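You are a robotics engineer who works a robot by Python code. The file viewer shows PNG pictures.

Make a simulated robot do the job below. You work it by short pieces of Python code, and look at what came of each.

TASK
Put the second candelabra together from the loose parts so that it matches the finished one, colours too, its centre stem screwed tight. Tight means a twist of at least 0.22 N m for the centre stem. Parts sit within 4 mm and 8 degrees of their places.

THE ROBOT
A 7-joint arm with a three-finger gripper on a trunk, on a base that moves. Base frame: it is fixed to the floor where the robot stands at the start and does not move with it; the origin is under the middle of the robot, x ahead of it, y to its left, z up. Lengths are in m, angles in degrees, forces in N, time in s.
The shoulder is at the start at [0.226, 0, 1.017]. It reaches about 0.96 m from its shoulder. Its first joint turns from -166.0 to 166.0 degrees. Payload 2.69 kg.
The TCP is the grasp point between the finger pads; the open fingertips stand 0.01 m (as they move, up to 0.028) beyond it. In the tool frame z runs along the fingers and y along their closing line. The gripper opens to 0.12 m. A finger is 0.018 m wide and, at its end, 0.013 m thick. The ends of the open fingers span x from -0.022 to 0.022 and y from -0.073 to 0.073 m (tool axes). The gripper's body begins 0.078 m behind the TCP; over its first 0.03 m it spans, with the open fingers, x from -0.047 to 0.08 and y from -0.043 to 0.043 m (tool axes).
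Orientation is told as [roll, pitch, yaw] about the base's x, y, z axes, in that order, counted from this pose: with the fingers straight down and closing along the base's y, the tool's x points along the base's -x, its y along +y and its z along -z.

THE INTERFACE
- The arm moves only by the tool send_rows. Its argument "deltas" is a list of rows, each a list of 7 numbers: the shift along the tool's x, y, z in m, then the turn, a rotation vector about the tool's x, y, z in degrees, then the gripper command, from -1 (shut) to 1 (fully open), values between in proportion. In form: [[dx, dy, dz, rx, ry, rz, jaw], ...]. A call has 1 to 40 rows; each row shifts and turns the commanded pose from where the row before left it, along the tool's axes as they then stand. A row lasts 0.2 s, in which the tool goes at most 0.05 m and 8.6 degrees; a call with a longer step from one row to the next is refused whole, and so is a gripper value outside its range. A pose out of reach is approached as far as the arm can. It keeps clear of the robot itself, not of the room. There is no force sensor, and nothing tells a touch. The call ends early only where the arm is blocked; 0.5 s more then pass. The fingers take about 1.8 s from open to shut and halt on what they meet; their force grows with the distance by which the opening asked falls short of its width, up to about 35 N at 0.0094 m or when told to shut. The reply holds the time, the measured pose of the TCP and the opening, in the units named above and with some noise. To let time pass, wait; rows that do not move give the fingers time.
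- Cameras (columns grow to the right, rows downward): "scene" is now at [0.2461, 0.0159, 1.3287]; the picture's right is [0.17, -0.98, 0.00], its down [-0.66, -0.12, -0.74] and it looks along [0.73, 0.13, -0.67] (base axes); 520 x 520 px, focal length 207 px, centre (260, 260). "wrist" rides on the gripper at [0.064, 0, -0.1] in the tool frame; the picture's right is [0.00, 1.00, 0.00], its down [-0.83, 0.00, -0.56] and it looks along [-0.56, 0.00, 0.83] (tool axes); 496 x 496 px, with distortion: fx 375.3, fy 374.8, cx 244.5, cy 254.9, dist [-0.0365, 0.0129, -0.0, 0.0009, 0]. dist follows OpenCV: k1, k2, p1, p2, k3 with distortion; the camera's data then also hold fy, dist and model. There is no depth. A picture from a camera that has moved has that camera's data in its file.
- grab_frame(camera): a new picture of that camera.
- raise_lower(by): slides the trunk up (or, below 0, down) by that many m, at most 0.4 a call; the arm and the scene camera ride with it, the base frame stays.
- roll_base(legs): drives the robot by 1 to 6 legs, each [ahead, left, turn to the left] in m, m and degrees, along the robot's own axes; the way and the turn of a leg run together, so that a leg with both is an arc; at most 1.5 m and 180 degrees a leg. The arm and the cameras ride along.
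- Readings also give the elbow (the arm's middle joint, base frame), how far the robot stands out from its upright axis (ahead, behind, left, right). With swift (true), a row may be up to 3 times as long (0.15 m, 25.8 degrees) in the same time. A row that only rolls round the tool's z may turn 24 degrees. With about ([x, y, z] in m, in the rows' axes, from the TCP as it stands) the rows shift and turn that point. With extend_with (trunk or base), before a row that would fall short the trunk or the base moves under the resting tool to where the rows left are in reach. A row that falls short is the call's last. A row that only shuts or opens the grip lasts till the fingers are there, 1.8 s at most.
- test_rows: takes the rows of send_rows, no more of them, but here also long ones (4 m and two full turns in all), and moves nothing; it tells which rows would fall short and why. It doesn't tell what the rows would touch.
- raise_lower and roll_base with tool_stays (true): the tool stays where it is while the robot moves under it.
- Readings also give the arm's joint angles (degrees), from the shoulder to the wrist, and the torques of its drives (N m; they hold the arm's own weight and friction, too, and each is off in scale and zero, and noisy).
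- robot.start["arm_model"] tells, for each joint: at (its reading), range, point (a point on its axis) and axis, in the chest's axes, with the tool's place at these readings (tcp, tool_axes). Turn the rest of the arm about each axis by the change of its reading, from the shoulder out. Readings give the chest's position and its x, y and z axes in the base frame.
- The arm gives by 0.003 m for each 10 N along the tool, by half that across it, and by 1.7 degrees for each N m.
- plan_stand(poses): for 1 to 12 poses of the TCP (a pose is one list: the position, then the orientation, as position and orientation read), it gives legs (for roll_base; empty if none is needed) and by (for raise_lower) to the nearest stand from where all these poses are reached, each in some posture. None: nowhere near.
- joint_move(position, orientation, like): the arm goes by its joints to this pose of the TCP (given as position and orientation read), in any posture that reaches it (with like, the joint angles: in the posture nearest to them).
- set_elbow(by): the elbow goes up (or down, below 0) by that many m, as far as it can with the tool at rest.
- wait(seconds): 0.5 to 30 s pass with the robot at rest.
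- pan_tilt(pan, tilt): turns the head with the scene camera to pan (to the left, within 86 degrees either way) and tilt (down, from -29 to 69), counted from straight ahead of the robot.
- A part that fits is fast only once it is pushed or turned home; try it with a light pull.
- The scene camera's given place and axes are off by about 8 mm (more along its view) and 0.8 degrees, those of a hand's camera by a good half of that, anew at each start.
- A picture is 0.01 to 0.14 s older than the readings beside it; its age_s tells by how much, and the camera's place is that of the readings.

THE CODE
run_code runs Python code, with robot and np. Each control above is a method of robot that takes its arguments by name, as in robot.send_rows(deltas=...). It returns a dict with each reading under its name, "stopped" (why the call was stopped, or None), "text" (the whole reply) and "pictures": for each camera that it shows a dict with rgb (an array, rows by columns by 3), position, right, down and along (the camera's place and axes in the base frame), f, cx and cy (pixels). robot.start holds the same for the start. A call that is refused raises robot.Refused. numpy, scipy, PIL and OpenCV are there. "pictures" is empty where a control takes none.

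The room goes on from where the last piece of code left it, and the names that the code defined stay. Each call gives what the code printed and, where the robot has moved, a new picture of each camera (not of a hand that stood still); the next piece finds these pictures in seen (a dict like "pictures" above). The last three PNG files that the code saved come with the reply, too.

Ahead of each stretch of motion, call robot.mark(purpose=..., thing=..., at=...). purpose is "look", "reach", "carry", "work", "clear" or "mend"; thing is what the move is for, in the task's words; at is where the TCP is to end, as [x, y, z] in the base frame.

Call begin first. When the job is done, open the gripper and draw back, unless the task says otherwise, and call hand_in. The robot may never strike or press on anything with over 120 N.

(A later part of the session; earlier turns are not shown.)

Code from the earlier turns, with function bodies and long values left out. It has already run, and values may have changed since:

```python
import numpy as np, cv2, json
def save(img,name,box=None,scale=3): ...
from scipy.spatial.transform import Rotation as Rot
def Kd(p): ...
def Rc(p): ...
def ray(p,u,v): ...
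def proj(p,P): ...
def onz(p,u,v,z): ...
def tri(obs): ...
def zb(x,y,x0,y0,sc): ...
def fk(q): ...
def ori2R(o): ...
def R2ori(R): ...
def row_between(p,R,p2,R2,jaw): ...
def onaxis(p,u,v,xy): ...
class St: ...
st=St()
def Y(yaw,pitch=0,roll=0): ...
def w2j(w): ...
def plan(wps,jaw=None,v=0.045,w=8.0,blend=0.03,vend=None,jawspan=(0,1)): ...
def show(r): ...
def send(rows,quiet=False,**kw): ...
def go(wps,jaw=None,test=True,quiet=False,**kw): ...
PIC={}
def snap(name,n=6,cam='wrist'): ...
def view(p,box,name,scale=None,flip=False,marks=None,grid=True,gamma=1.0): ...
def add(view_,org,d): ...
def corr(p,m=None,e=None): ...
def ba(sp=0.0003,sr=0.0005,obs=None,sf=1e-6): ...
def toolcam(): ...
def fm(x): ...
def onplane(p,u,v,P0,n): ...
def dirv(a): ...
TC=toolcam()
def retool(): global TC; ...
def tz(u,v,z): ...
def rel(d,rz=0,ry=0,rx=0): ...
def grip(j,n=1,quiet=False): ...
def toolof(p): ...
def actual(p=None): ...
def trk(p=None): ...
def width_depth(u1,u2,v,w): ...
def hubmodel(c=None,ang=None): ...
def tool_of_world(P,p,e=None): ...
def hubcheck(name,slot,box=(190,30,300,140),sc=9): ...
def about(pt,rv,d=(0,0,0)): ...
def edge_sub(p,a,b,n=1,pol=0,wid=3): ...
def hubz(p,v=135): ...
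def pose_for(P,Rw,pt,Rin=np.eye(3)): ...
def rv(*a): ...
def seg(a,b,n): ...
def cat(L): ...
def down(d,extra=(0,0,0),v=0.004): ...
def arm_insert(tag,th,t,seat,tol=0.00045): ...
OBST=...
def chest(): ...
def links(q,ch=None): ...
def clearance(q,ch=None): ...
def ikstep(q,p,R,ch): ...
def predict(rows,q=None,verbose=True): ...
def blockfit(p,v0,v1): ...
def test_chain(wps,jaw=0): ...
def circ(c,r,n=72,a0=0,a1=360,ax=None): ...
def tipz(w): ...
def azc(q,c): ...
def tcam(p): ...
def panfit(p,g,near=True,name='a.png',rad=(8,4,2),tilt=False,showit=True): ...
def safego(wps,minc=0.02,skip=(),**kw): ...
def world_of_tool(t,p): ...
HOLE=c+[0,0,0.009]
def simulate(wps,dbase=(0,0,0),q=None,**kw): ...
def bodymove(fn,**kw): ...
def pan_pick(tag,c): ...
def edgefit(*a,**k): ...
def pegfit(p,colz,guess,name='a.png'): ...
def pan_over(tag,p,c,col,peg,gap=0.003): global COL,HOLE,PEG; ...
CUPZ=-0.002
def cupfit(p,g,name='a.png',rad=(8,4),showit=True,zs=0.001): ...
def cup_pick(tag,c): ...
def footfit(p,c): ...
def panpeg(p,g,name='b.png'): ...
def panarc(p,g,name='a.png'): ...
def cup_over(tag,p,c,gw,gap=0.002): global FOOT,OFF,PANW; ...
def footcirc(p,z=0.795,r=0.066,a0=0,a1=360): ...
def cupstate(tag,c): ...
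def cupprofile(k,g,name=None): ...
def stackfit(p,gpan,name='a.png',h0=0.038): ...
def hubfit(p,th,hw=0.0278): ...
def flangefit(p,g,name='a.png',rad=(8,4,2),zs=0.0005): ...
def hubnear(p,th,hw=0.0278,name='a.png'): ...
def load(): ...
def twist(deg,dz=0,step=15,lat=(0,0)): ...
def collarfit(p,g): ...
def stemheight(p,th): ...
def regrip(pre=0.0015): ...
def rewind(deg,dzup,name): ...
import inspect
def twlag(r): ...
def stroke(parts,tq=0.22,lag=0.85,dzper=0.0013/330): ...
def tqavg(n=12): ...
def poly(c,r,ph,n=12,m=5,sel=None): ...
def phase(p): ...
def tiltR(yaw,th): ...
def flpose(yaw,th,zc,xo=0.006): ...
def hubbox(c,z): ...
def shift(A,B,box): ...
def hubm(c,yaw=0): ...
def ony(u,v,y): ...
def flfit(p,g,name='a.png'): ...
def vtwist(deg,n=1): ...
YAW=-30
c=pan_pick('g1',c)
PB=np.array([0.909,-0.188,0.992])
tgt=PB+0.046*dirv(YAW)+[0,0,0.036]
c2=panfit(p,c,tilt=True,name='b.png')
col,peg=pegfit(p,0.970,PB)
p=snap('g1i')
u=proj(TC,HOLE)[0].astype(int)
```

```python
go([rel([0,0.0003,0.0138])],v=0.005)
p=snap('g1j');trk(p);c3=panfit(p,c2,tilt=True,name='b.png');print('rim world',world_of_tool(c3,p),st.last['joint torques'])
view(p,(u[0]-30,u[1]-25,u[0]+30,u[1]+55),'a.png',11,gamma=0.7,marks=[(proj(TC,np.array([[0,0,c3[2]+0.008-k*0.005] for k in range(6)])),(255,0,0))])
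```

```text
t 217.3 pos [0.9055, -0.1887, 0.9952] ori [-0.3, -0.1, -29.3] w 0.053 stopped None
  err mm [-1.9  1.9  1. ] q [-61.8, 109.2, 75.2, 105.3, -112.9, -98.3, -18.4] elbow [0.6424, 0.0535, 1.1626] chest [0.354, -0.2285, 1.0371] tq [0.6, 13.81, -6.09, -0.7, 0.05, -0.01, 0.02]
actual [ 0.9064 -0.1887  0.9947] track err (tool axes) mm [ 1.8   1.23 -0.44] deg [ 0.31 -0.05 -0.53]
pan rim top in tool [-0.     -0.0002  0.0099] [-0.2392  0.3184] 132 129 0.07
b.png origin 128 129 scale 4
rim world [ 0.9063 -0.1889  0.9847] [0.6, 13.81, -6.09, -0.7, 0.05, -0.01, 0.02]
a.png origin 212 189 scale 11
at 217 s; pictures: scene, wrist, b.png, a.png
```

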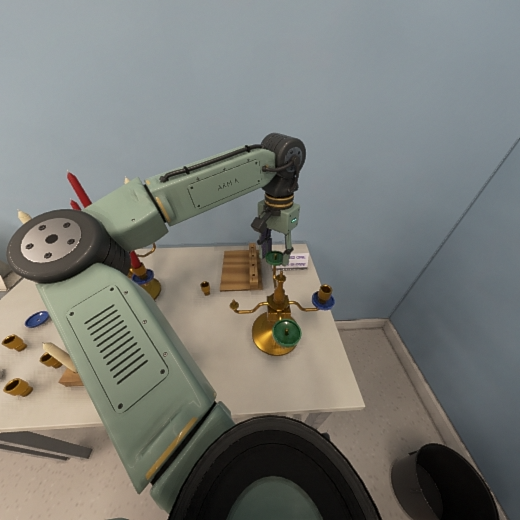

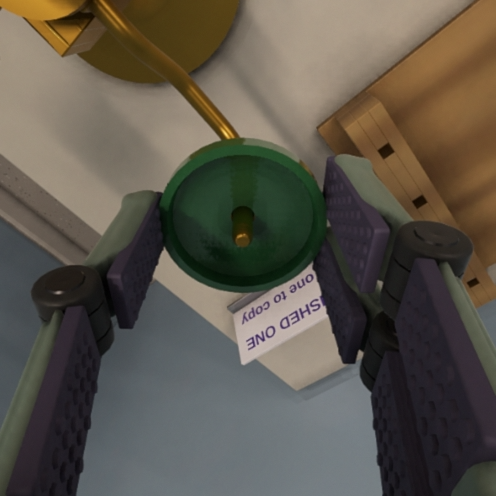

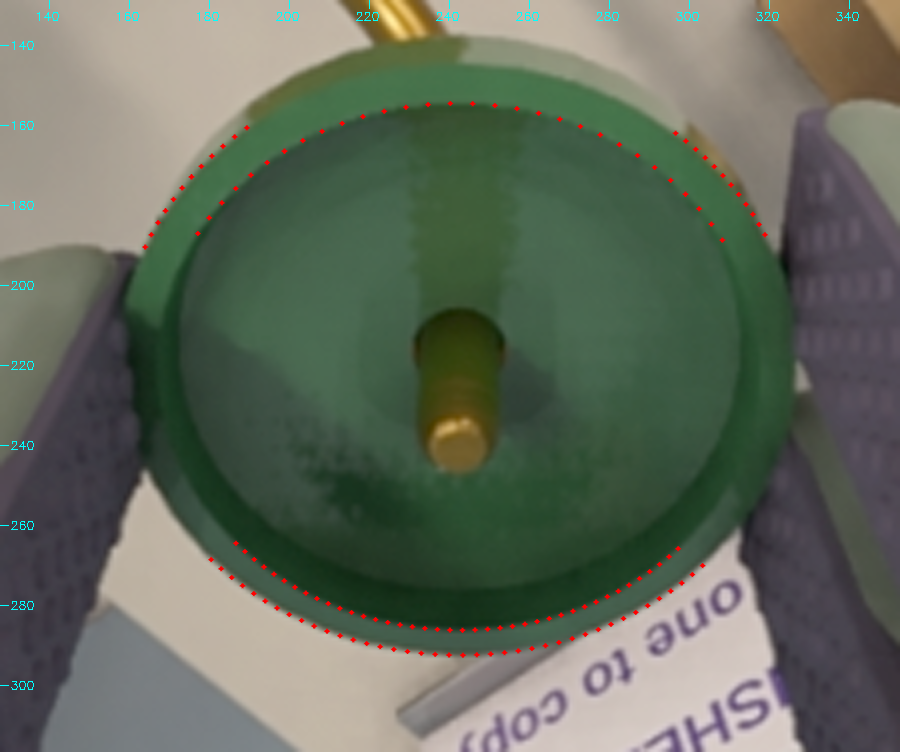

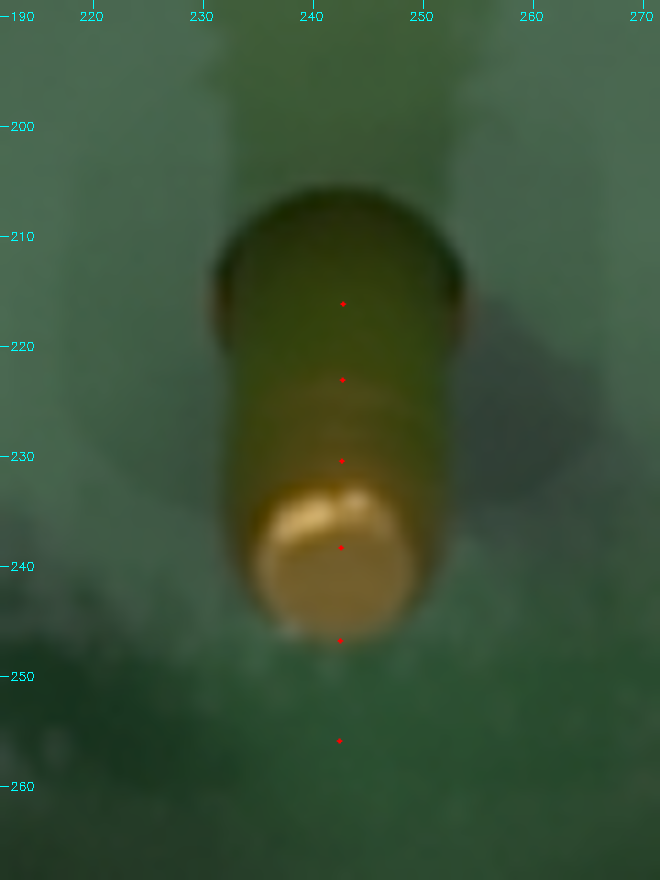

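```python
robot.mark(purpose='clear',thing='green drip pan',at=[0.907,-0.19,1.03])
send([[0,0,0,0,0,0,w2j(0.066)]],quiet=True)
p=snap('g1k');c4=panfit(p,c3,tilt=True,name='b.png');PANB=world_of_tool(c4,p);print('rim world',PANB)
OBST['backpan']=(PANB[:2],0.79,0.985,0.028)
CC=np.array([0.904,0.037,0.837])
robot.mark(purpose='reach',thing='candle cup',at=[0.904,0.037,0.83])
safego([(st.p+[0,0,0.045],None,0.025),([0.904,-0.06,1.02],None),([0.906,0.035,0.96],Y(-30)),([0.906,0.035,0.872],Y(-30),0.035)],jaw=w2j(0.042),jawspan=(0.35,1),skip=('hand',),blend=0.035)
p=snap('cCa');trk(p);c=cupfit(p,tool_of_world(CC,p),rad=(12,6,3));print(world_of_tool(c,p))
```

```text
pan rim top in tool [-0.0001 -0.0002  0.0066] [-0.2427  0.1981] 132 130 0.06
b.png origin 126 133 scale 4
rim world [ 0.9075 -0.1894  0.9863]
pred q [-79.  95.  84.  98. -96. -95.  11.] elbow [0.556 0.117 1.072] clear [((0.025, 10), ('fore', 'M_FR')), ((0.059, 10), ('elbow', 'cand2')), ((0.065, 10), ('elbow', 'cand1'))]
t 220.7 pos [0.9023, 0.0368, 0.8683] ori [-0.2, -0.1, -29.3] w 0.0421 stopped None
  err mm [-3.7  1.8 -3.7] q [-80.0, 95.4, 84.5, 97.9, -96.3, -94.6, 10.9] elbow [0.5512, 0.1193, 1.0741] chest [0.3544, -0.2286, 1.0335] tq [0.16, 19.06, -10.0, 0.16, 0.03, -0.01, 0.0]
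actual [0.9041 0.036  0.8698] track err (tool axes) mm [ 2.14 -0.07  2.24] deg [ 0.29 -0.23 -0.54]
cup top in tool [0.0015 0.0024 0.032 ] 110 110 0.09
a.png origin 181 98 scale 6
[0.904  0.0386 0.8378]
at 221 s; pictures: scene, wrist, b.png, a.png
```

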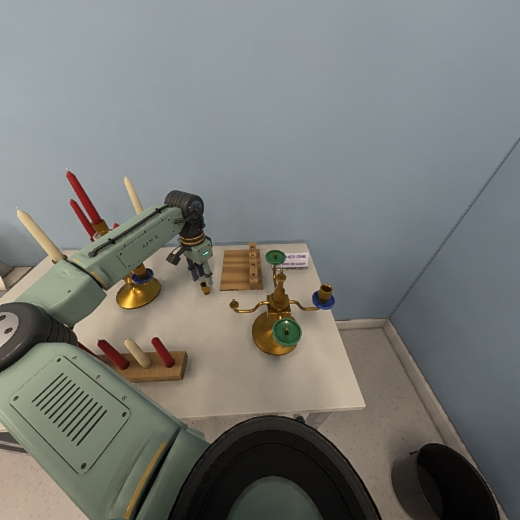

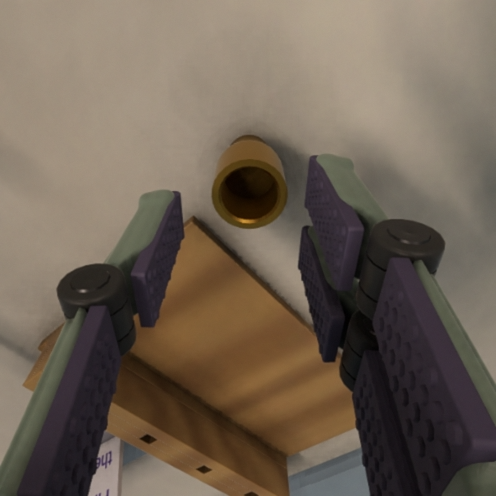

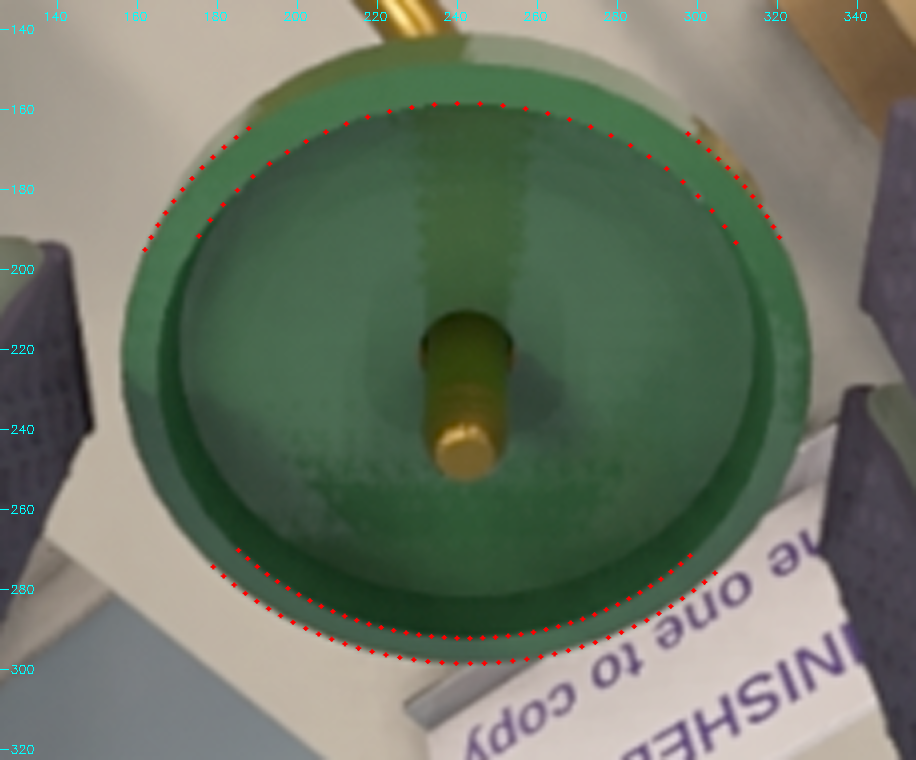

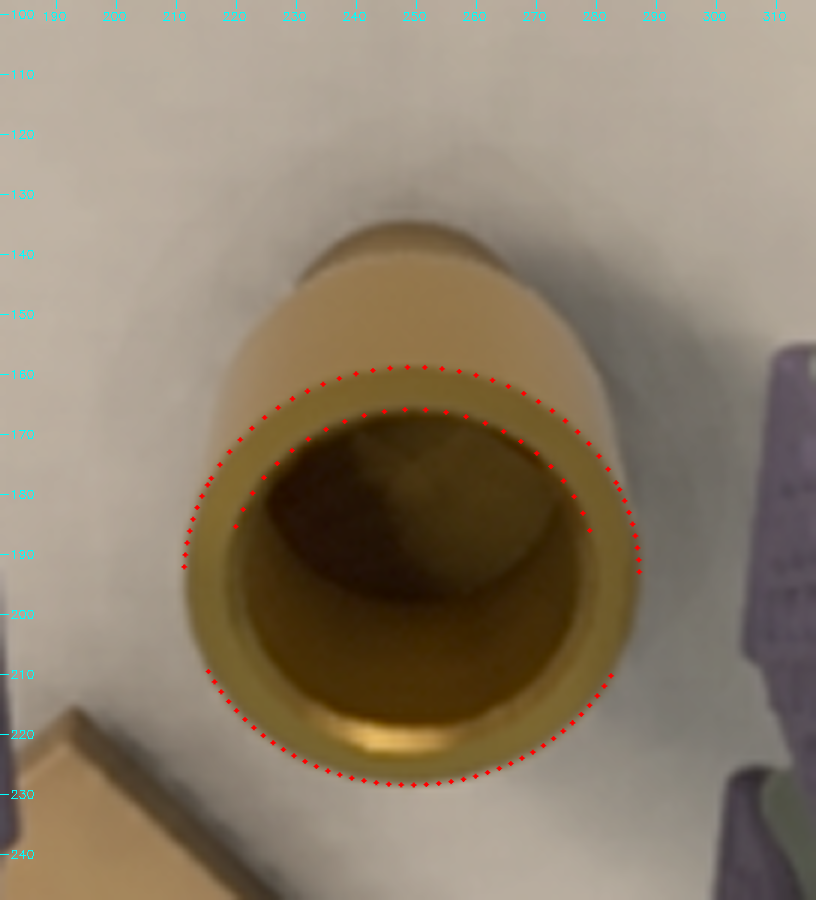

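```python
def predict(wps,n=4,**kw):
    rows=plan(wps,**kw);q=np.array(st.last['joint angles']);p_,R_=st.p.copy(),st.R.copy();worst={};ch=chest()
    for k,d in enumerate(rows):
        p_=p_+R_@np.array(d[:3]);R_=R_@Rot.from_rotvec(d[3:6],degrees=True).as_matrix();q=ikstep(q,p_,R_,ch)
        for cl,nm,ob in clearance(q)[:8]:
            if cl<worst.get((nm,ob),(1,))[0]: worst[(nm,ob)]=(round(cl,3),k)
    print(len(rows),'q',q.round(0),'elbow',(fk(q)[2][3]+ch).round(3),sorted((v,k) for k,v in worst.items())[:n])
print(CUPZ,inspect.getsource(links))
print([(round(a,3),b,d) for a,b,d in clearance(np.array(st.last['joint angles']))[:4]])
predict([rel([c[0],c[1],c[2]-CUPZ])])
s=snap('sz3',n=8,cam='scene');view(s,(0,150,240,420),'a.png',4,gamma=0.8)
```

```text
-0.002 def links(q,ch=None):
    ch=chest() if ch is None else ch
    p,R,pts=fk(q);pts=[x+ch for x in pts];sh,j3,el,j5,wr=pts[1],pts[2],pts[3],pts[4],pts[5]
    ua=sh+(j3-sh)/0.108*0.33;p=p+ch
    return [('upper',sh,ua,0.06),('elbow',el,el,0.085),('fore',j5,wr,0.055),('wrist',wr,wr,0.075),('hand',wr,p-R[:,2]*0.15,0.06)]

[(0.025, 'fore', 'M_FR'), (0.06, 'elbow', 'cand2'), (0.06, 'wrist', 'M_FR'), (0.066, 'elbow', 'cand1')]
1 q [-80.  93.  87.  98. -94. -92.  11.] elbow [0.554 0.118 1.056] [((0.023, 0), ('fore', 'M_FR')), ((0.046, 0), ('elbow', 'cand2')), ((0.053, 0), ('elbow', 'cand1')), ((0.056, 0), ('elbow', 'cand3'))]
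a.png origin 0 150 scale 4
at 221 s; pictures: a.png
```

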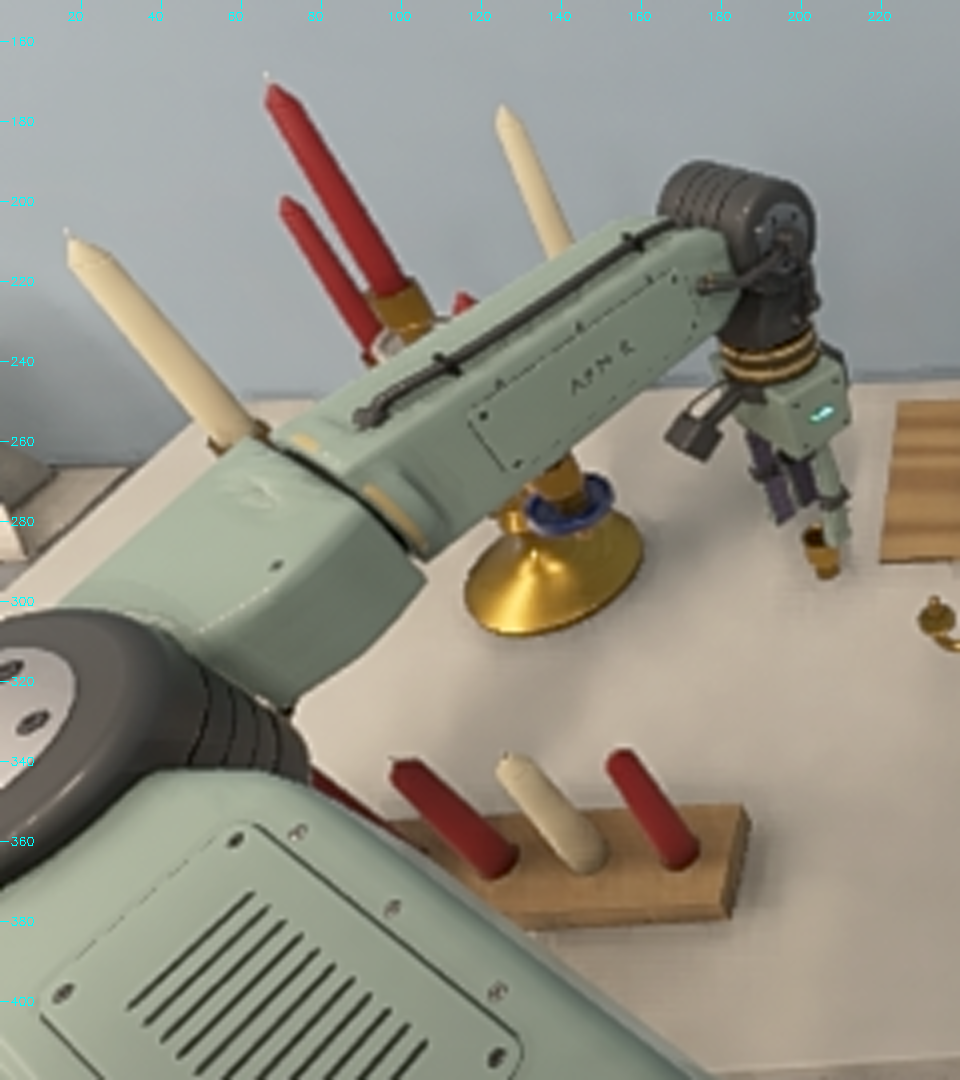

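```python
c=cup_pick('cC',c)
robot.mark(purpose='carry',thing='candle cup',at=[0.907,-0.189,1.025])
PB=np.r_[PANB[:2],0.9955];YAW=-30
tgt=PB+0.024*dirv(YAW)+[0,0,0.060]
safego([(st.p+[0,-0.015,0.13],None),([0.915,-0.09,1.06],None),(tgt,Y(YAW),0.04)],skip=('hand',),blend=0.05,minc=0.015)
p=snap('cCg');trk(p);c2=cupfit(p,c,name='b.png');pn,pg=panpeg(p,tool_of_world(PANB,p))
```

```text
t 222.0 pos [0.9033, 0.0392, 0.835] ori [-0.2, -0.1, -29.3] w 0.0405 stopped None
  err mm [-2.6  1.4 -3. ] q [-80.2, 92.4, 86.9, 98.4, -93.1, -92.7, 11.0] elbow [0.5517, 0.1179, 1.051] chest [0.3544, -0.2286, 1.0335] tq [-0.26, 19.28, -10.02, 0.88, 0.07, -0.02, -0.04]
actual [0.9029 0.038  0.8345] track err (tool axes) mm [ 2.71 -1.32  3.52] deg [ 0.36 -0.18 -0.59]
cup top in tool [ 0.0005  0.0003 -0.0013] 109 107 0.1
b.png origin 166 141 scale 6
t 223.2 pos [0.9033, 0.0391, 0.835] ori [-0.2, -0.1, -29.3] w 0.028 stopped None
  err mm [-2.2  1.  -3. ] q [-80.2, 92.4, 86.8, 98.5, -93.1, -92.7, 10.9] elbow [0.5517, 0.1179, 1.051] chest [0.3544, -0.2286, 1.0335] tq [0.17, 19.2, -9.84, 0.49, -0.01, -0.11, 0.03]
cup top in tool [ 0.001   0.0006 -0.0014] 107 103 0.14
a.png origin 167 140 scale 6
pred q [ -56.  114.   72.   95. -116. -104.  -15.] elbow [0.663 0.023 1.189] clear [((0.025, 0), ('fore', 'M_FR')), ((0.052, 0), ('elbow', 'cand2')), ((0.059, 0), ('elbow', 'cand1'))]
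t 225.7 pos [0.9269, -0.1985, 1.0534] ori [-0.2, -0.1, -29.3] w 0.028 stopped None
  err mm [-1.4  2.9 -2.1] q [-57.1, 113.9, 72.8, 95.6, -116.3, -103.1, -16.0] elbow [0.659, 0.024, 1.1901] chest [0.354, -0.2276, 1.0372] tq [-0.17, 16.5, -9.24, -2.56, -0.01, -0.02, 0.09]
actual [ 0.9266 -0.2004  1.055 ] track err (tool axes) mm [1.91 0.05 0.51] deg [ 0.1  -0.17 -0.64]
cup top in tool [ 0.001   0.0006 -0.0014] 102 90 0.16
b.png origin 167 140 scale 6
pan [ 0.0227 -0.001   0.0691] 138 peg top [ 0.0239 -0.001 ] 0.05758405294822057 30 offset mm [ 1.2022 -0.0244]
b.png origin 166 31 scale 5
at 226 s; pictures: scene, wrist, a.png, b.png
```

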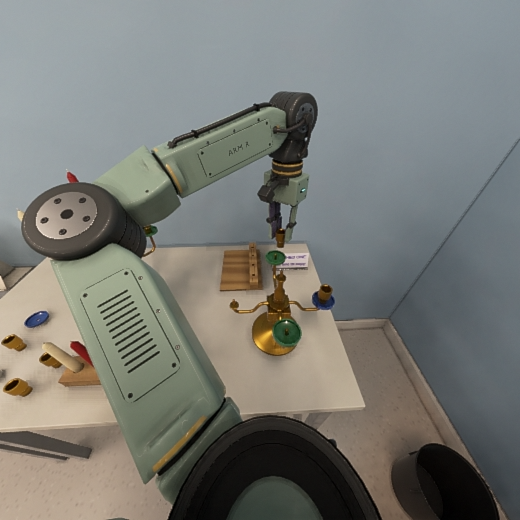

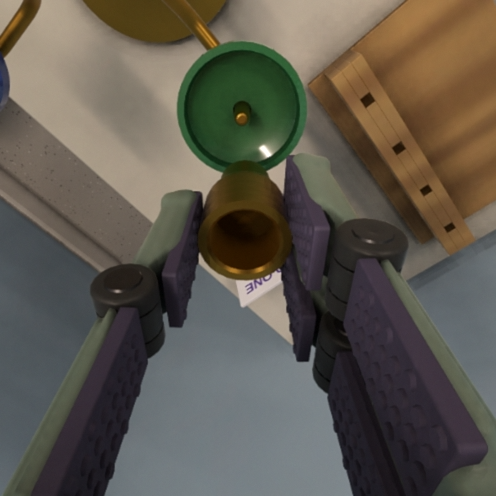

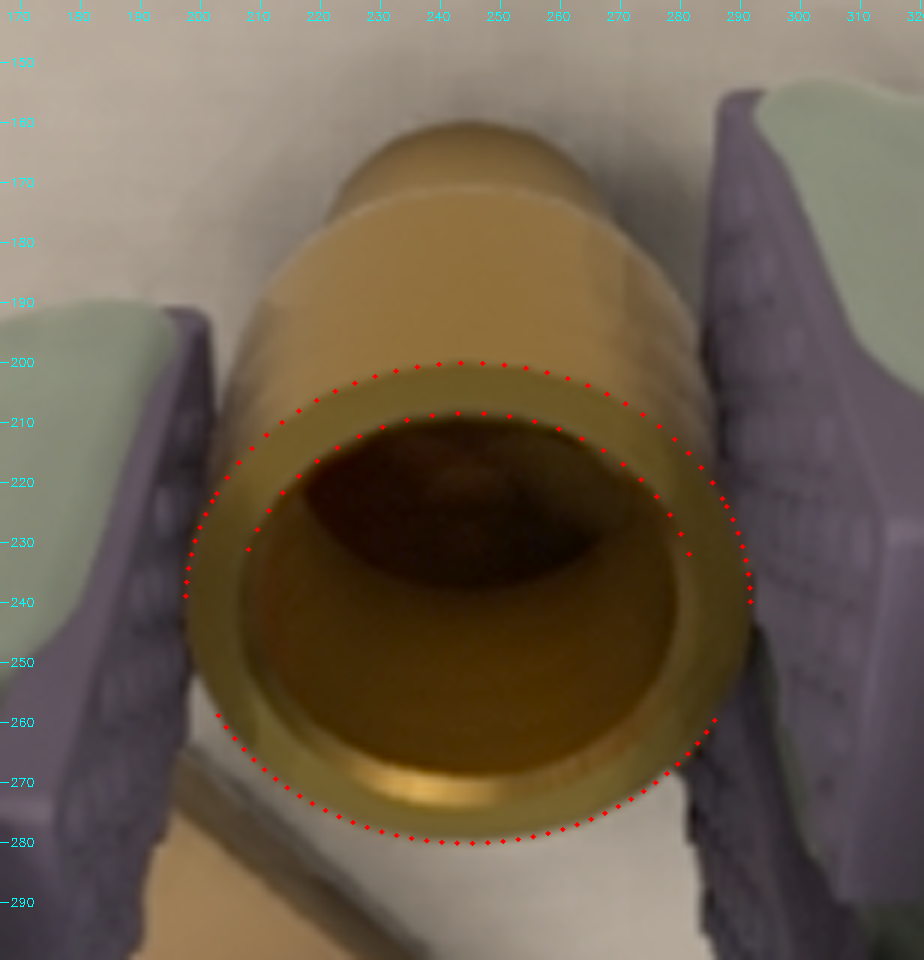

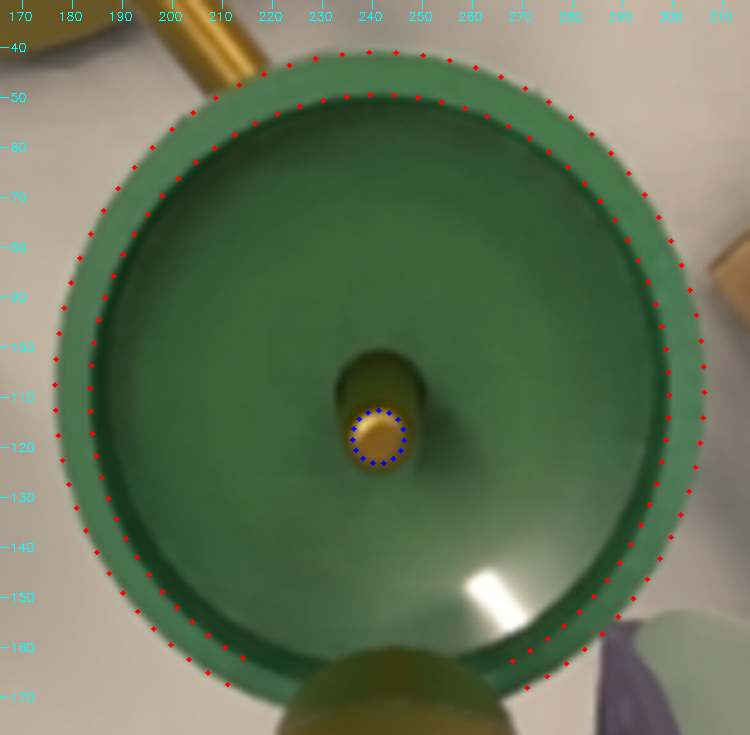

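```python
e=cup_over('cC',p,c2,PANB)
```

```text
cup foot in tool [0.001  0.0007] 35 tilt deg [-0.1  0.1]
pan [ 0.0227 -0.001   0.0691] 138 peg top [ 0.0239 -0.001 ] 0.05758405294822057 30 offset mm [ 1.2022 -0.0244]
b.png origin 166 31 scale 5
pan world [ 0.9065 -0.1903  0.9858]
t 226.7 pos [0.9055, -0.1896, 1.0433] ori [-0.4, 0.1, -29.9] w 0.028 stopped None
  err mm [-2.1  1.7 -1.1] q [-60.8, 112.4, 71.4, 100.5, -116.4, -102.7, -16.7] elbow [0.6438, 0.0395, 1.1816] chest [0.3539, -0.2277, 1.0374] tq [0.06, 16.24, -8.62, -3.35, 0.07, -0.02, 0.08]
actual [ 0.9059 -0.1905  1.0425] track err (tool axes) mm [ 1.84 -0.08  1.88] deg [ 0.49  0.1  -0.14]
pan by its near arc [-0.0001  0.0005  0.0582] 100 guess [-0.0005  0.0009  0.0566]
a.png origin 150 80 scale 5
peg - foot mm [ 0.184  -0.2149  2.2469]
at 227 s; pictures: scene, wrist, b.png, a.png
```

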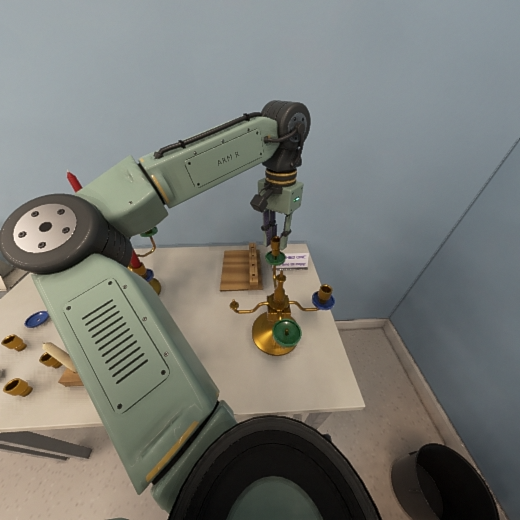

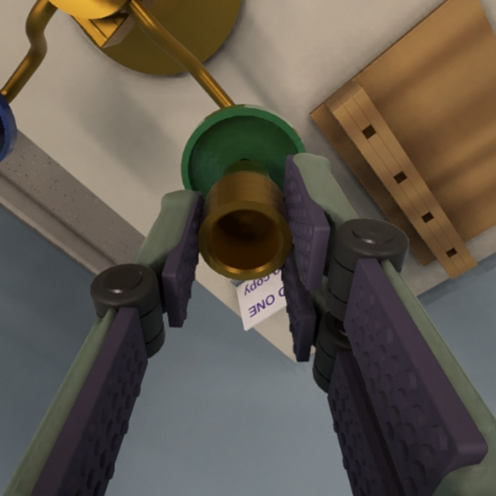

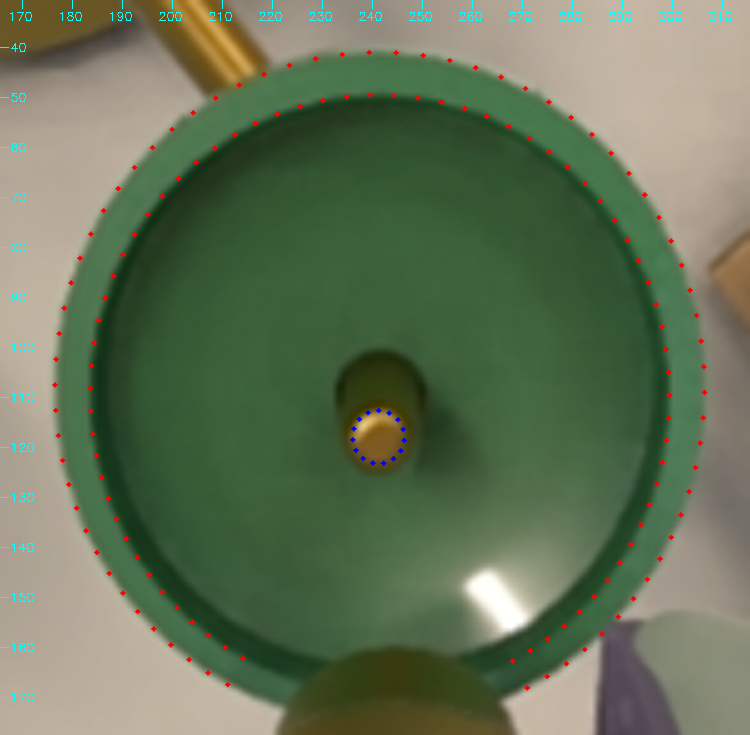

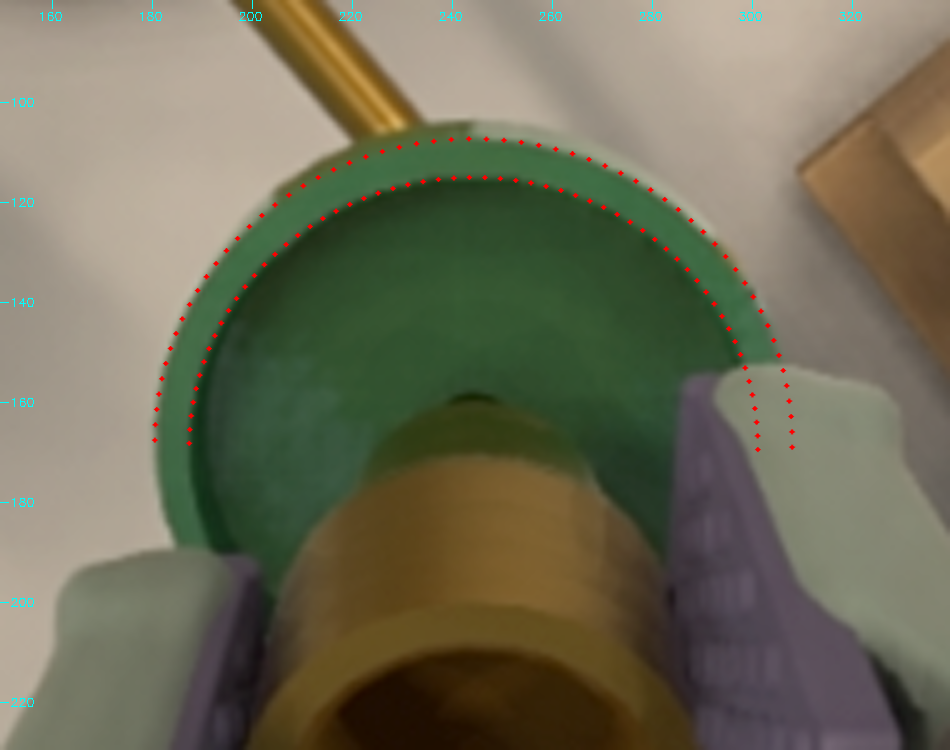

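```python
print(st.last['joint torques'])
down(0.011,[e[0]-0.0003,e[1],0]);e,rest=cupstate('cCi',c2);print(rest,st.last['joint torques'])
```

```text
[0.06, 16.24, -8.62, -3.35, 0.07, -0.02, 0.08]
t 228.0 pos [0.906, -0.1897, 1.0309] ori [-0.4, 0.3, -30.0] w 0.028 stopped None
  err mm [-1.5  1.9 -2.5] q [-61.0, 111.9, 72.7, 101.8, -115.8, -101.3, -17.0] elbow [0.6441, 0.0459, 1.182] chest [0.3533, -0.2282, 1.0397] tq [0.14, 15.65, -9.39, -2.64, 0.18, 0.47, -0.05]
actual [ 0.9069 -0.1905  1.0319] track err (tool axes) mm [1.04 0.61 1.46] deg [ 0.32  0.26 -0.01]
pan by its near arc [0.     0.0009 0.0469] 94 guess [0.0003 0.0002 0.0461]
a.png origin 150 80 scale 5
cup foot in tool [0.001  0.0007] 39 tilt deg [0.  0.1]
peg - foot mm [ 0.1931  0.1181 -9.023 ] to seat mm: by arc 10.5 by pose 9.6
0.01005000128447292 [0.14, 15.65, -9.39, -2.64, 0.18, 0.47, -0.05]
at 228 s; pictures: scene, wrist, a.png
```

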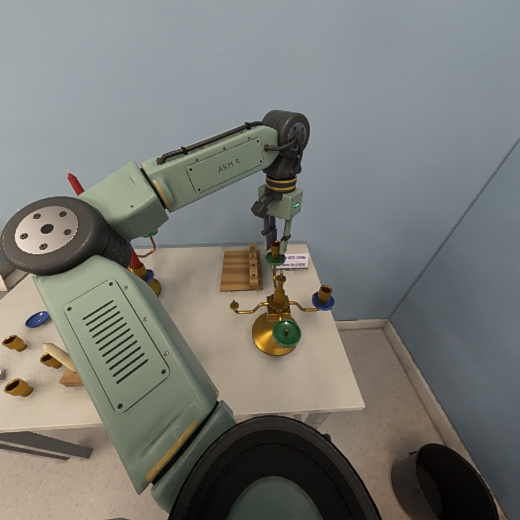

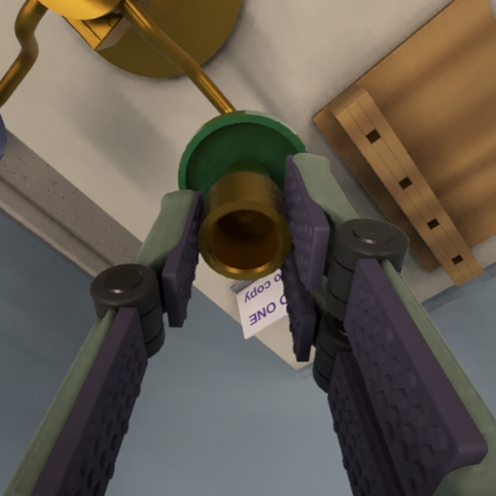

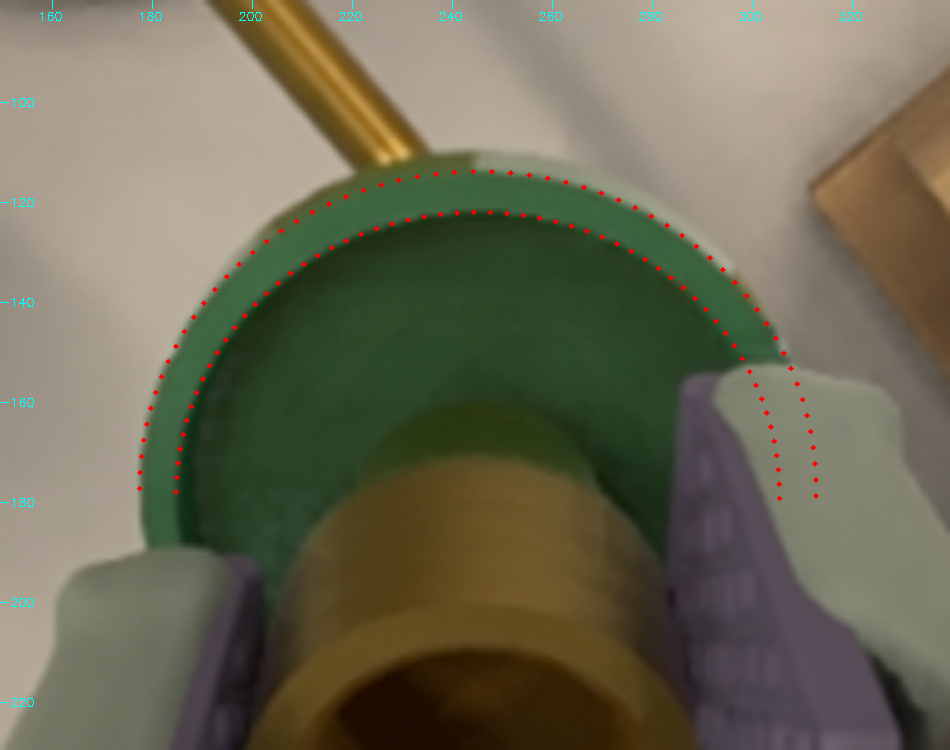

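```python
down(0.0105);e,rest=cupstate('cCj',c2);print(rest,st.last['joint torques']);p=PIC['cCj'];c3=cupfit(p,c2,name='b.png')
```

```text
t 229.0 pos [0.9059, -0.1903, 1.0238] ori [-0.3, 0.0, -29.8] w 0.028 stopped None
  err mm [-1.6  1.3  0.9] q [-61.3, 111.0, 73.1, 102.7, -115.0, -100.6, -17.3] elbow [0.642, 0.0454, 1.176] chest [0.3529, -0.2283, 1.0399] tq [0.43, 13.77, -6.6, -1.21, 0.08, 0.14, 0.02]
actual [ 0.9065 -0.1905  1.0242] track err (tool axes) mm [ 1.51  0.43 -1.37] deg [ 0.38 -0.03 -0.22]
pan by its near arc [0.     0.0002 0.0393] 93 guess [0.0001 0.0004 0.0384]
a.png origin 150 80 scale 5
cup foot in tool [0.001  0.0007] 39 tilt deg [0.  0.1]
peg - foot mm [  0.2019  -0.477  -16.6934] to seat mm: by arc 2.8 by pose 1.9
0.0023752230022116433 [0.43, 13.77, -6.6, -1.21, 0.08, 0.14, 0.02]
cup top in tool [ 0.001   0.0006 -0.0014] 100 89 0.17
b.png origin 167 139 scale 6
at 229 s; pictures: scene, wrist, a.png, b.png
```

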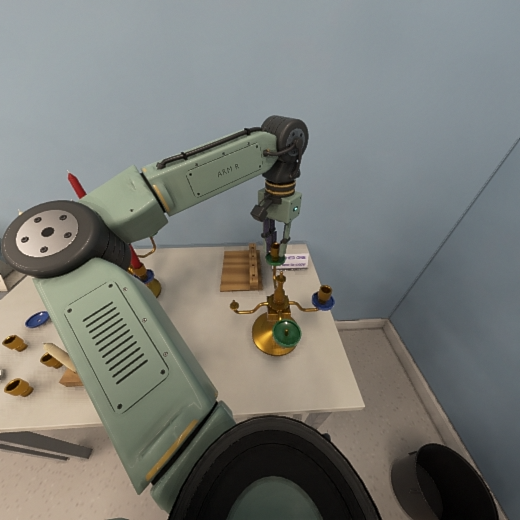

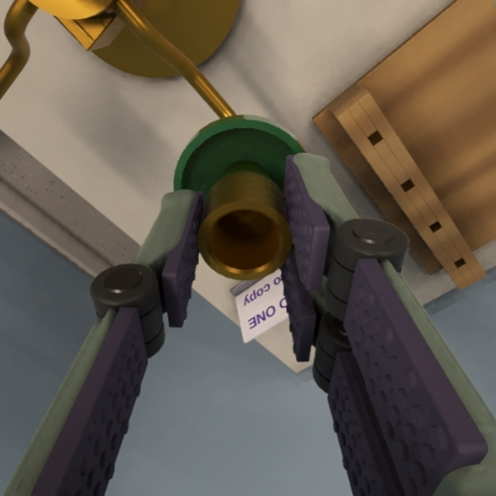

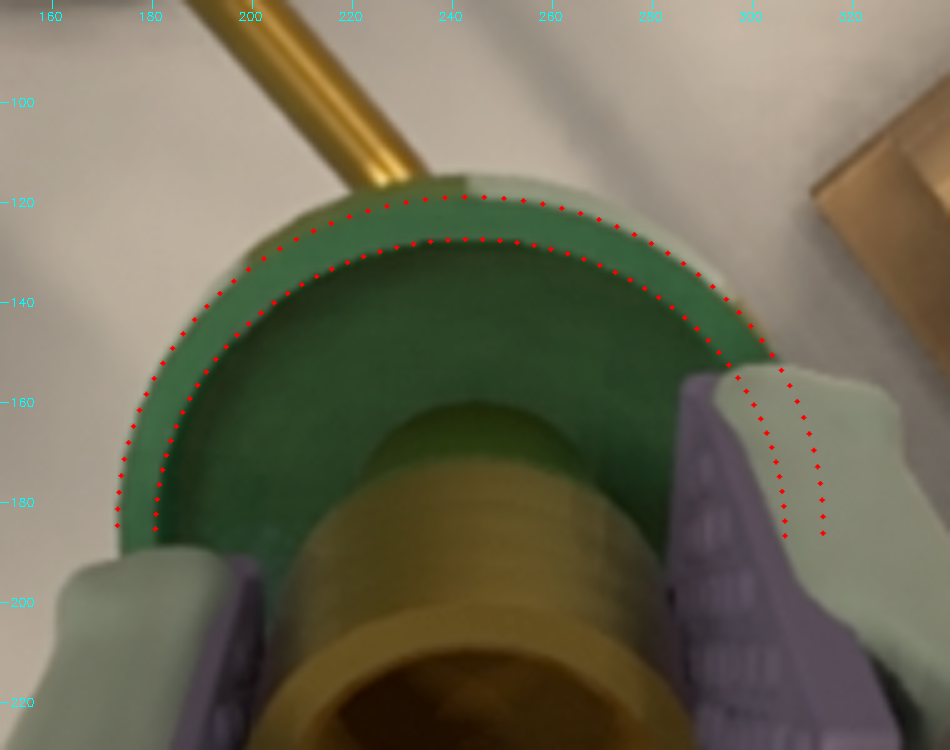

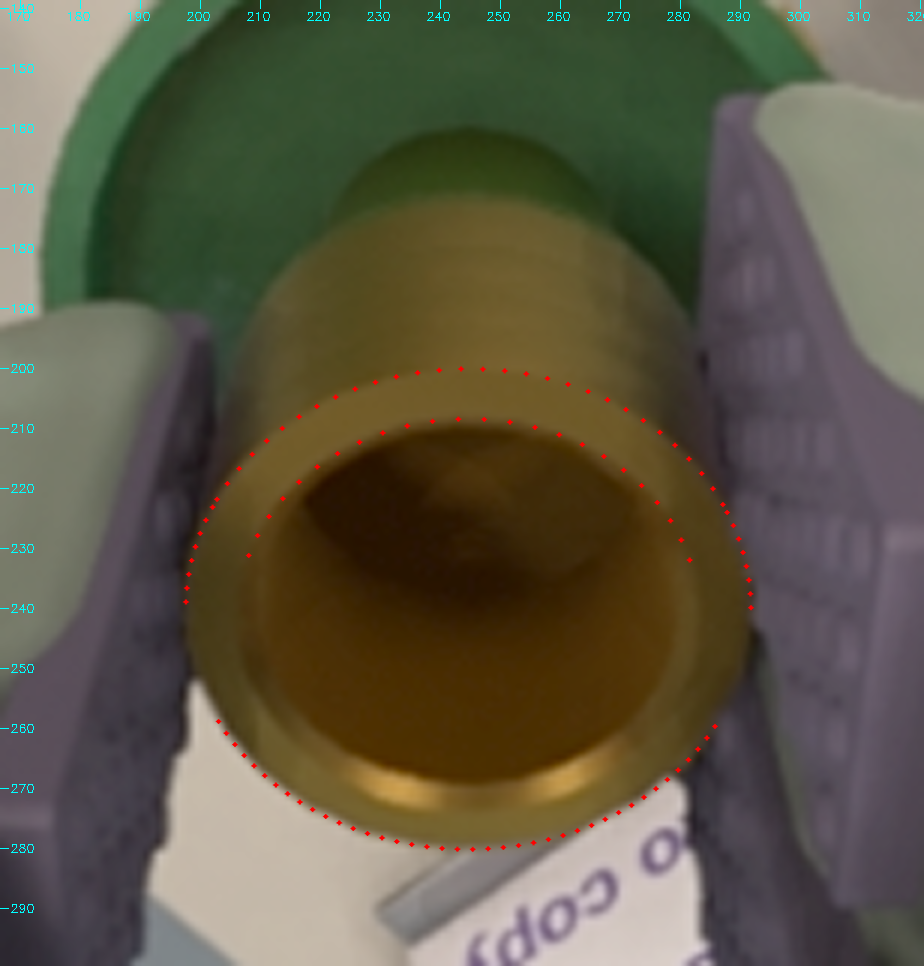

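```python
for k in ['s0','s1','s2','sz']: print(k,PIC[k]['position'],PIC[k]['along'])
view(PIC['s1'],(0,180,300,420),'a.png',4,gamma=0.8)
print([(j['range']) for j in robot.start['arm_model']['joints']] if 'joints' in robot.start['arm_model'] else robot.start['arm_model'])
```

```text
s0 [0.2461 0.0159 1.3287] [ 0.7328  0.1289 -0.6682]
s1 [0.246  0.0161 1.3287] [ 0.7328  0.1289 -0.6681]
s2 [ 0.4723 -0.2079  1.3286] [ 0.7326  0.129  -0.6683]
sz [ 0.4743 -0.2126  1.35  ] [ 0.7331  0.1277 -0.668 ]
a.png origin 0 180 scale 4
{'at': [-112.73, 107.5, 55.19, 123.43, -125.13, -106.79, -21.58], 'range': [[-164.0, 164.0], [-66.0, 124.0], [-147.0, 147.0], [2.0, 147.0], [-164.0, 164.0], [-115.0, 115.0], [-172.0, 172.0]], 'point': [[0.1, 0.0, 0.1], [0.1, 0.0, 0.0], [0.0602, 0.095, 0.0325], [-0.0036, 0.3223, 0.1274], [0.1041, 0.3107, 0.1801], [0.3221, 0.2246, 0.2508], [0.3221, 0.2246, 0.1808]], 'axis': [[0.0, 0.0, -1.0], [0.9224, 0.3863, 0.0], [-0.3684, 0.8797, 0.3006], [0.4312, 0.4482, -0.7831], [0.8903, -0.352, 0.2888], [-0.3677, -0.93, 0.0], [0.0, 0.0, -1.0]], 'slides': [False, False, False, False, False, False, False], 'tcp': [0.3221, 0.2246, 0.0154], 'tool_axes': [[-1.0, -0.0001, 0.0], [-0.0001, 1.0, 0.0], [0.0, 0.0, -1.0]]}
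at 229 s; pictures: a.png
```

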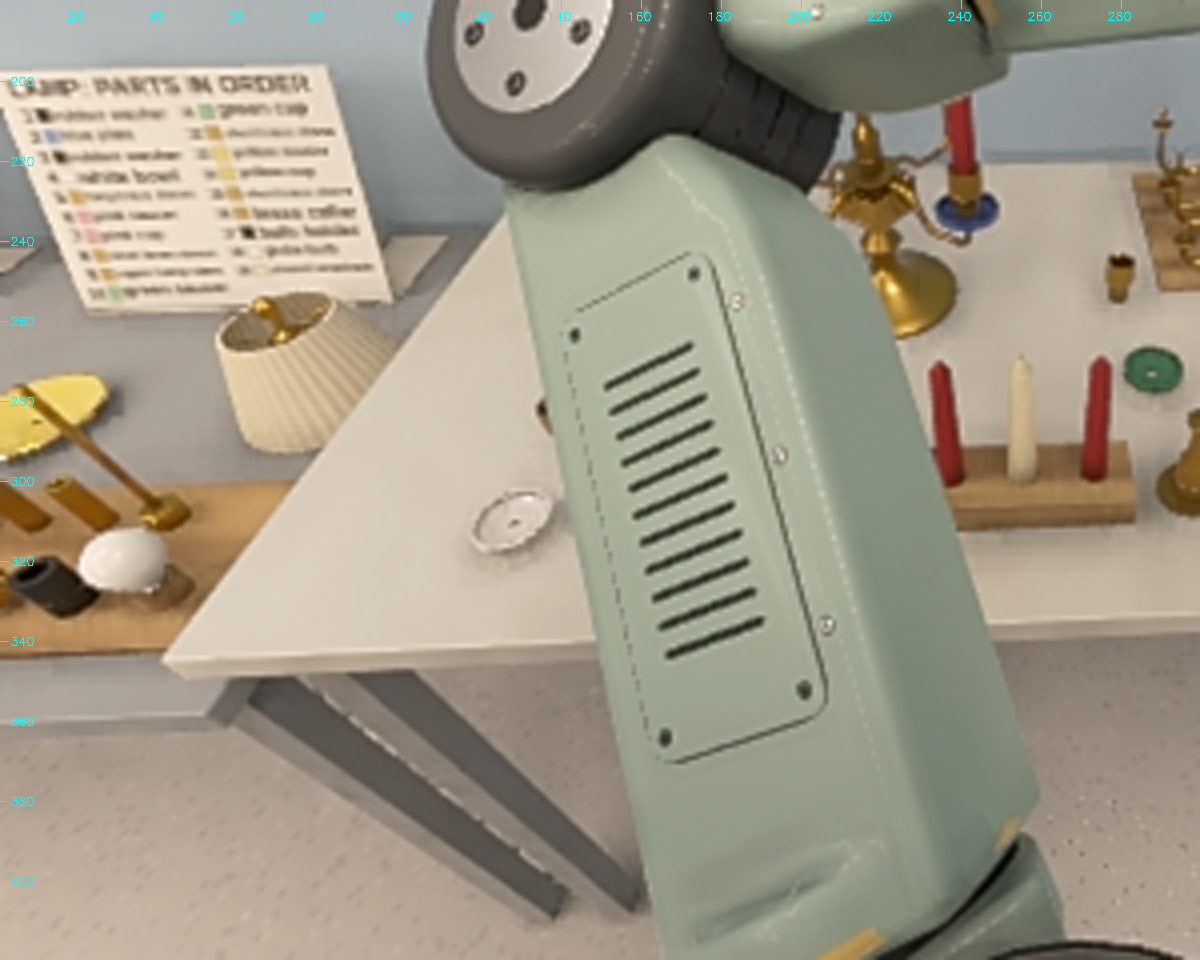

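```python
s=snap('sb',n=10,cam='scene');view(s,(0,290,130,410),'a.png',8,gamma=0.8);view(PIC['sz'],(0,290,130,410),'b.png',8,gamma=0.8)
def chain(poses,ch,q0=None,verbose=True):
    q=np.array(st.last['joint angles'] if q0 is None else q0);p_,R_,_=fk(q);p_=p_+ch
    for nm,P,R in poses:
        P=np.array(P,float);n=int(max(np.linalg.norm(P-p_)/0.04,np.degrees(Rot.from_matrix(R_.T@R).magnitude())/8,1))+1
        rvv=Rot.from_matrix(R_.T@R).as_rotvec();worst=(1,)
        for k in range(1,n+1):
            pk=p_+(P-p_)*k/n;Rk=R_@Rot.from_rotvec(rvv*k/n).as_matrix();q=ikstep(q,pk,Rk,ch)
            for cl in clearance(q,ch):
                if cl[1]!='hand': worst=min(worst,cl);break
        f,fR,pts=fk(q);print('%-9s'%nm,'err %.1f'%(np.linalg.norm(f+ch-P)*1e3),q.round(0),'elbow',(pts[3]+ch).round(2),round(worst[0],3),worst[1:])
        p_,R_=P,R
    return q
chB=np.array([0.26,-0.07,1.037])
P_=[('up',[0.813,-0.033,1.075],Y(-30)),('via',[0.62,0.15,1.06],Y(0)),('via',[0.59,0.38,1.02],Y(30)),('blue2',[0.69,0.51,0.81],Y(40)),('via',[0.60,0.38,1.02],Y(30)),('via',[0.62,0.12,1.04],Y(0)),('left',[0.775,-0.10,0.945],Y(-30)),
('via',[0.6,0.12,1.04],Y(0)),('via',[0.55,0.40,1.0],Y(30)),('silver',[0.54,0.47,0.81],Y(40)),('via',[0.55,0.38,1.02],Y(30)),('via',[0.62,0.1,1.08],Y(0)),('centre',[0.80,-0.21,1.08],Y(-30)),
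('c0',[0.656,0.035,1.0],Y(10)),('c0',[0.656,0.035,0.885],Y(10)),('c0',[0.656,0.035,1.0],Y(10)),('via',[0.9,-0.08,1.13],Y(-10)),('back',[0.907,-0.19,1.12],Y(-30)),('right',[0.82,-0.32,1.07],Y(-30)),('centreC',[0.80,-0.21,1.17],Y(-30)),('front',[0.688,-0.233,1.12],Y(-30))]
q=chain(P_,chB)
```

```text
a.png origin 0 290 scale 8
b.png origin 0 290 scale 8
up        err 0.0 [ -60.  115.   70.   97. -118. -105.  -16.] elbow [0.55 0.19 1.2 ] 0.138 ('elbow', 'M_FL')
via       err 0.0 [-104.  106.   56.  119. -122. -110.  -26.] elbow [0.31 0.27 1.16] 0.159 ('fore', 'M_FL')
via       err 0.0 [-110.  102.   69.   92. -103. -110.  -17.] elbow [0.27 0.27 1.12] 0.107 ('wrist', 'M_FL')
blue2     err 0.0 [-89.  88.  86.  57. -86. -93.  -8.] elbow [0.4  0.29 1.03] 0.078 ('wrist', 'M_FL')
via       err 0.0 [-108.  102.   69.   91. -103. -110.  -17.] elbow [0.28 0.27 1.12] 0.074 ('wrist', 'M_FL')
via       err 0.0 [-102.  105.   56.  124. -123. -107.  -31.] elbow [0.32 0.27 1.15] 0.098 ('wrist', 'M_FL')
left      err 0.0 [ -58.  108.   78.  116. -111.  -92.  -31.] elbow [0.57 0.2  1.16] 0.096 ('wrist', 'stud')
via       err 0.0 [-106.  105.   55.  126. -124. -107.  -31.] elbow [0.29 0.27 1.15] 0.126 ('wrist', 'stud')
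via       err 0.0 [-115.   98.   68.   94. -100. -111.  -12.] elbow [0.24 0.27 1.1 ] 0.123 ('wrist', 'M_FL')
silver    err 0.0 [-115.   85.   83.   87.  -84.  -97.  -12.] elbow [0.24 0.27 1.01] 0.142 ('wrist', 'M_FL')
via       err 0.0 [-115.   99.   66.   96. -103. -112.  -15.] elbow [0.24 0.26 1.11] 0.139 ('wrist', 'M_FL')
via       err 0.0 [-100.  109.   52.  121. -128. -109.  -34.] elbow [0.33 0.26 1.18] 0.134 ('wrist', 'M_FL')
centre    err 0.2 [ -39.  124.   77.   95. -125.  -98.  -32.] elbow [0.61 0.09 1.24] 0.167 ('elbow', 'M_FR')
c0        err 0.0 [ -94.  115.   64.  129. -125.  -92.  -52.] elbow [0.37 0.25 1.2 ] 0.161 ('wrist', 'M_FR')
c0        err 0.0 [ -92.  110.   81.  138. -110.  -81.  -56.] elbow [0.38 0.27 1.16] 0.1 ('wrist', 'cand0')
c0        err 0.0 [ -94.  115.   65.  129. -125.  -92.  -51.] elbow [0.37 0.25 1.2 ] 0.127 ('wrist', 'M_FR')
via       err 0.3 [ -40.  124.   83.   69. -121. -107.  -26.] elbow [0.61 0.09 1.24] 0.161 ('wrist', 'M_FR')
back      err 0.0 [ -26.  122.   84.   65. -118. -107.  -16.] elbow [0.65 0.03 1.23] 0.156 ('elbow', 'M_FR')
right     err 0.0 [ -19.  122.   84.   82. -122.  -99.  -38.] elbow [ 0.66 -0.01  1.23] 0.158 ('elbow', 'M_FR')
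centreC   err 1.3 [ -33.  124.   68.   82. -124. -112.  -32.] elbow [0.62 0.06 1.25] 0.169 ('elbow', 'M_FR')
front     err 0.0 [ -42.  123.   61.  107. -132. -103.  -49.] elbow [0.6  0.1  1.25] 0.17 ('elbow', 'M_FR')
at 229 s; pictures: a.png, b.png
```

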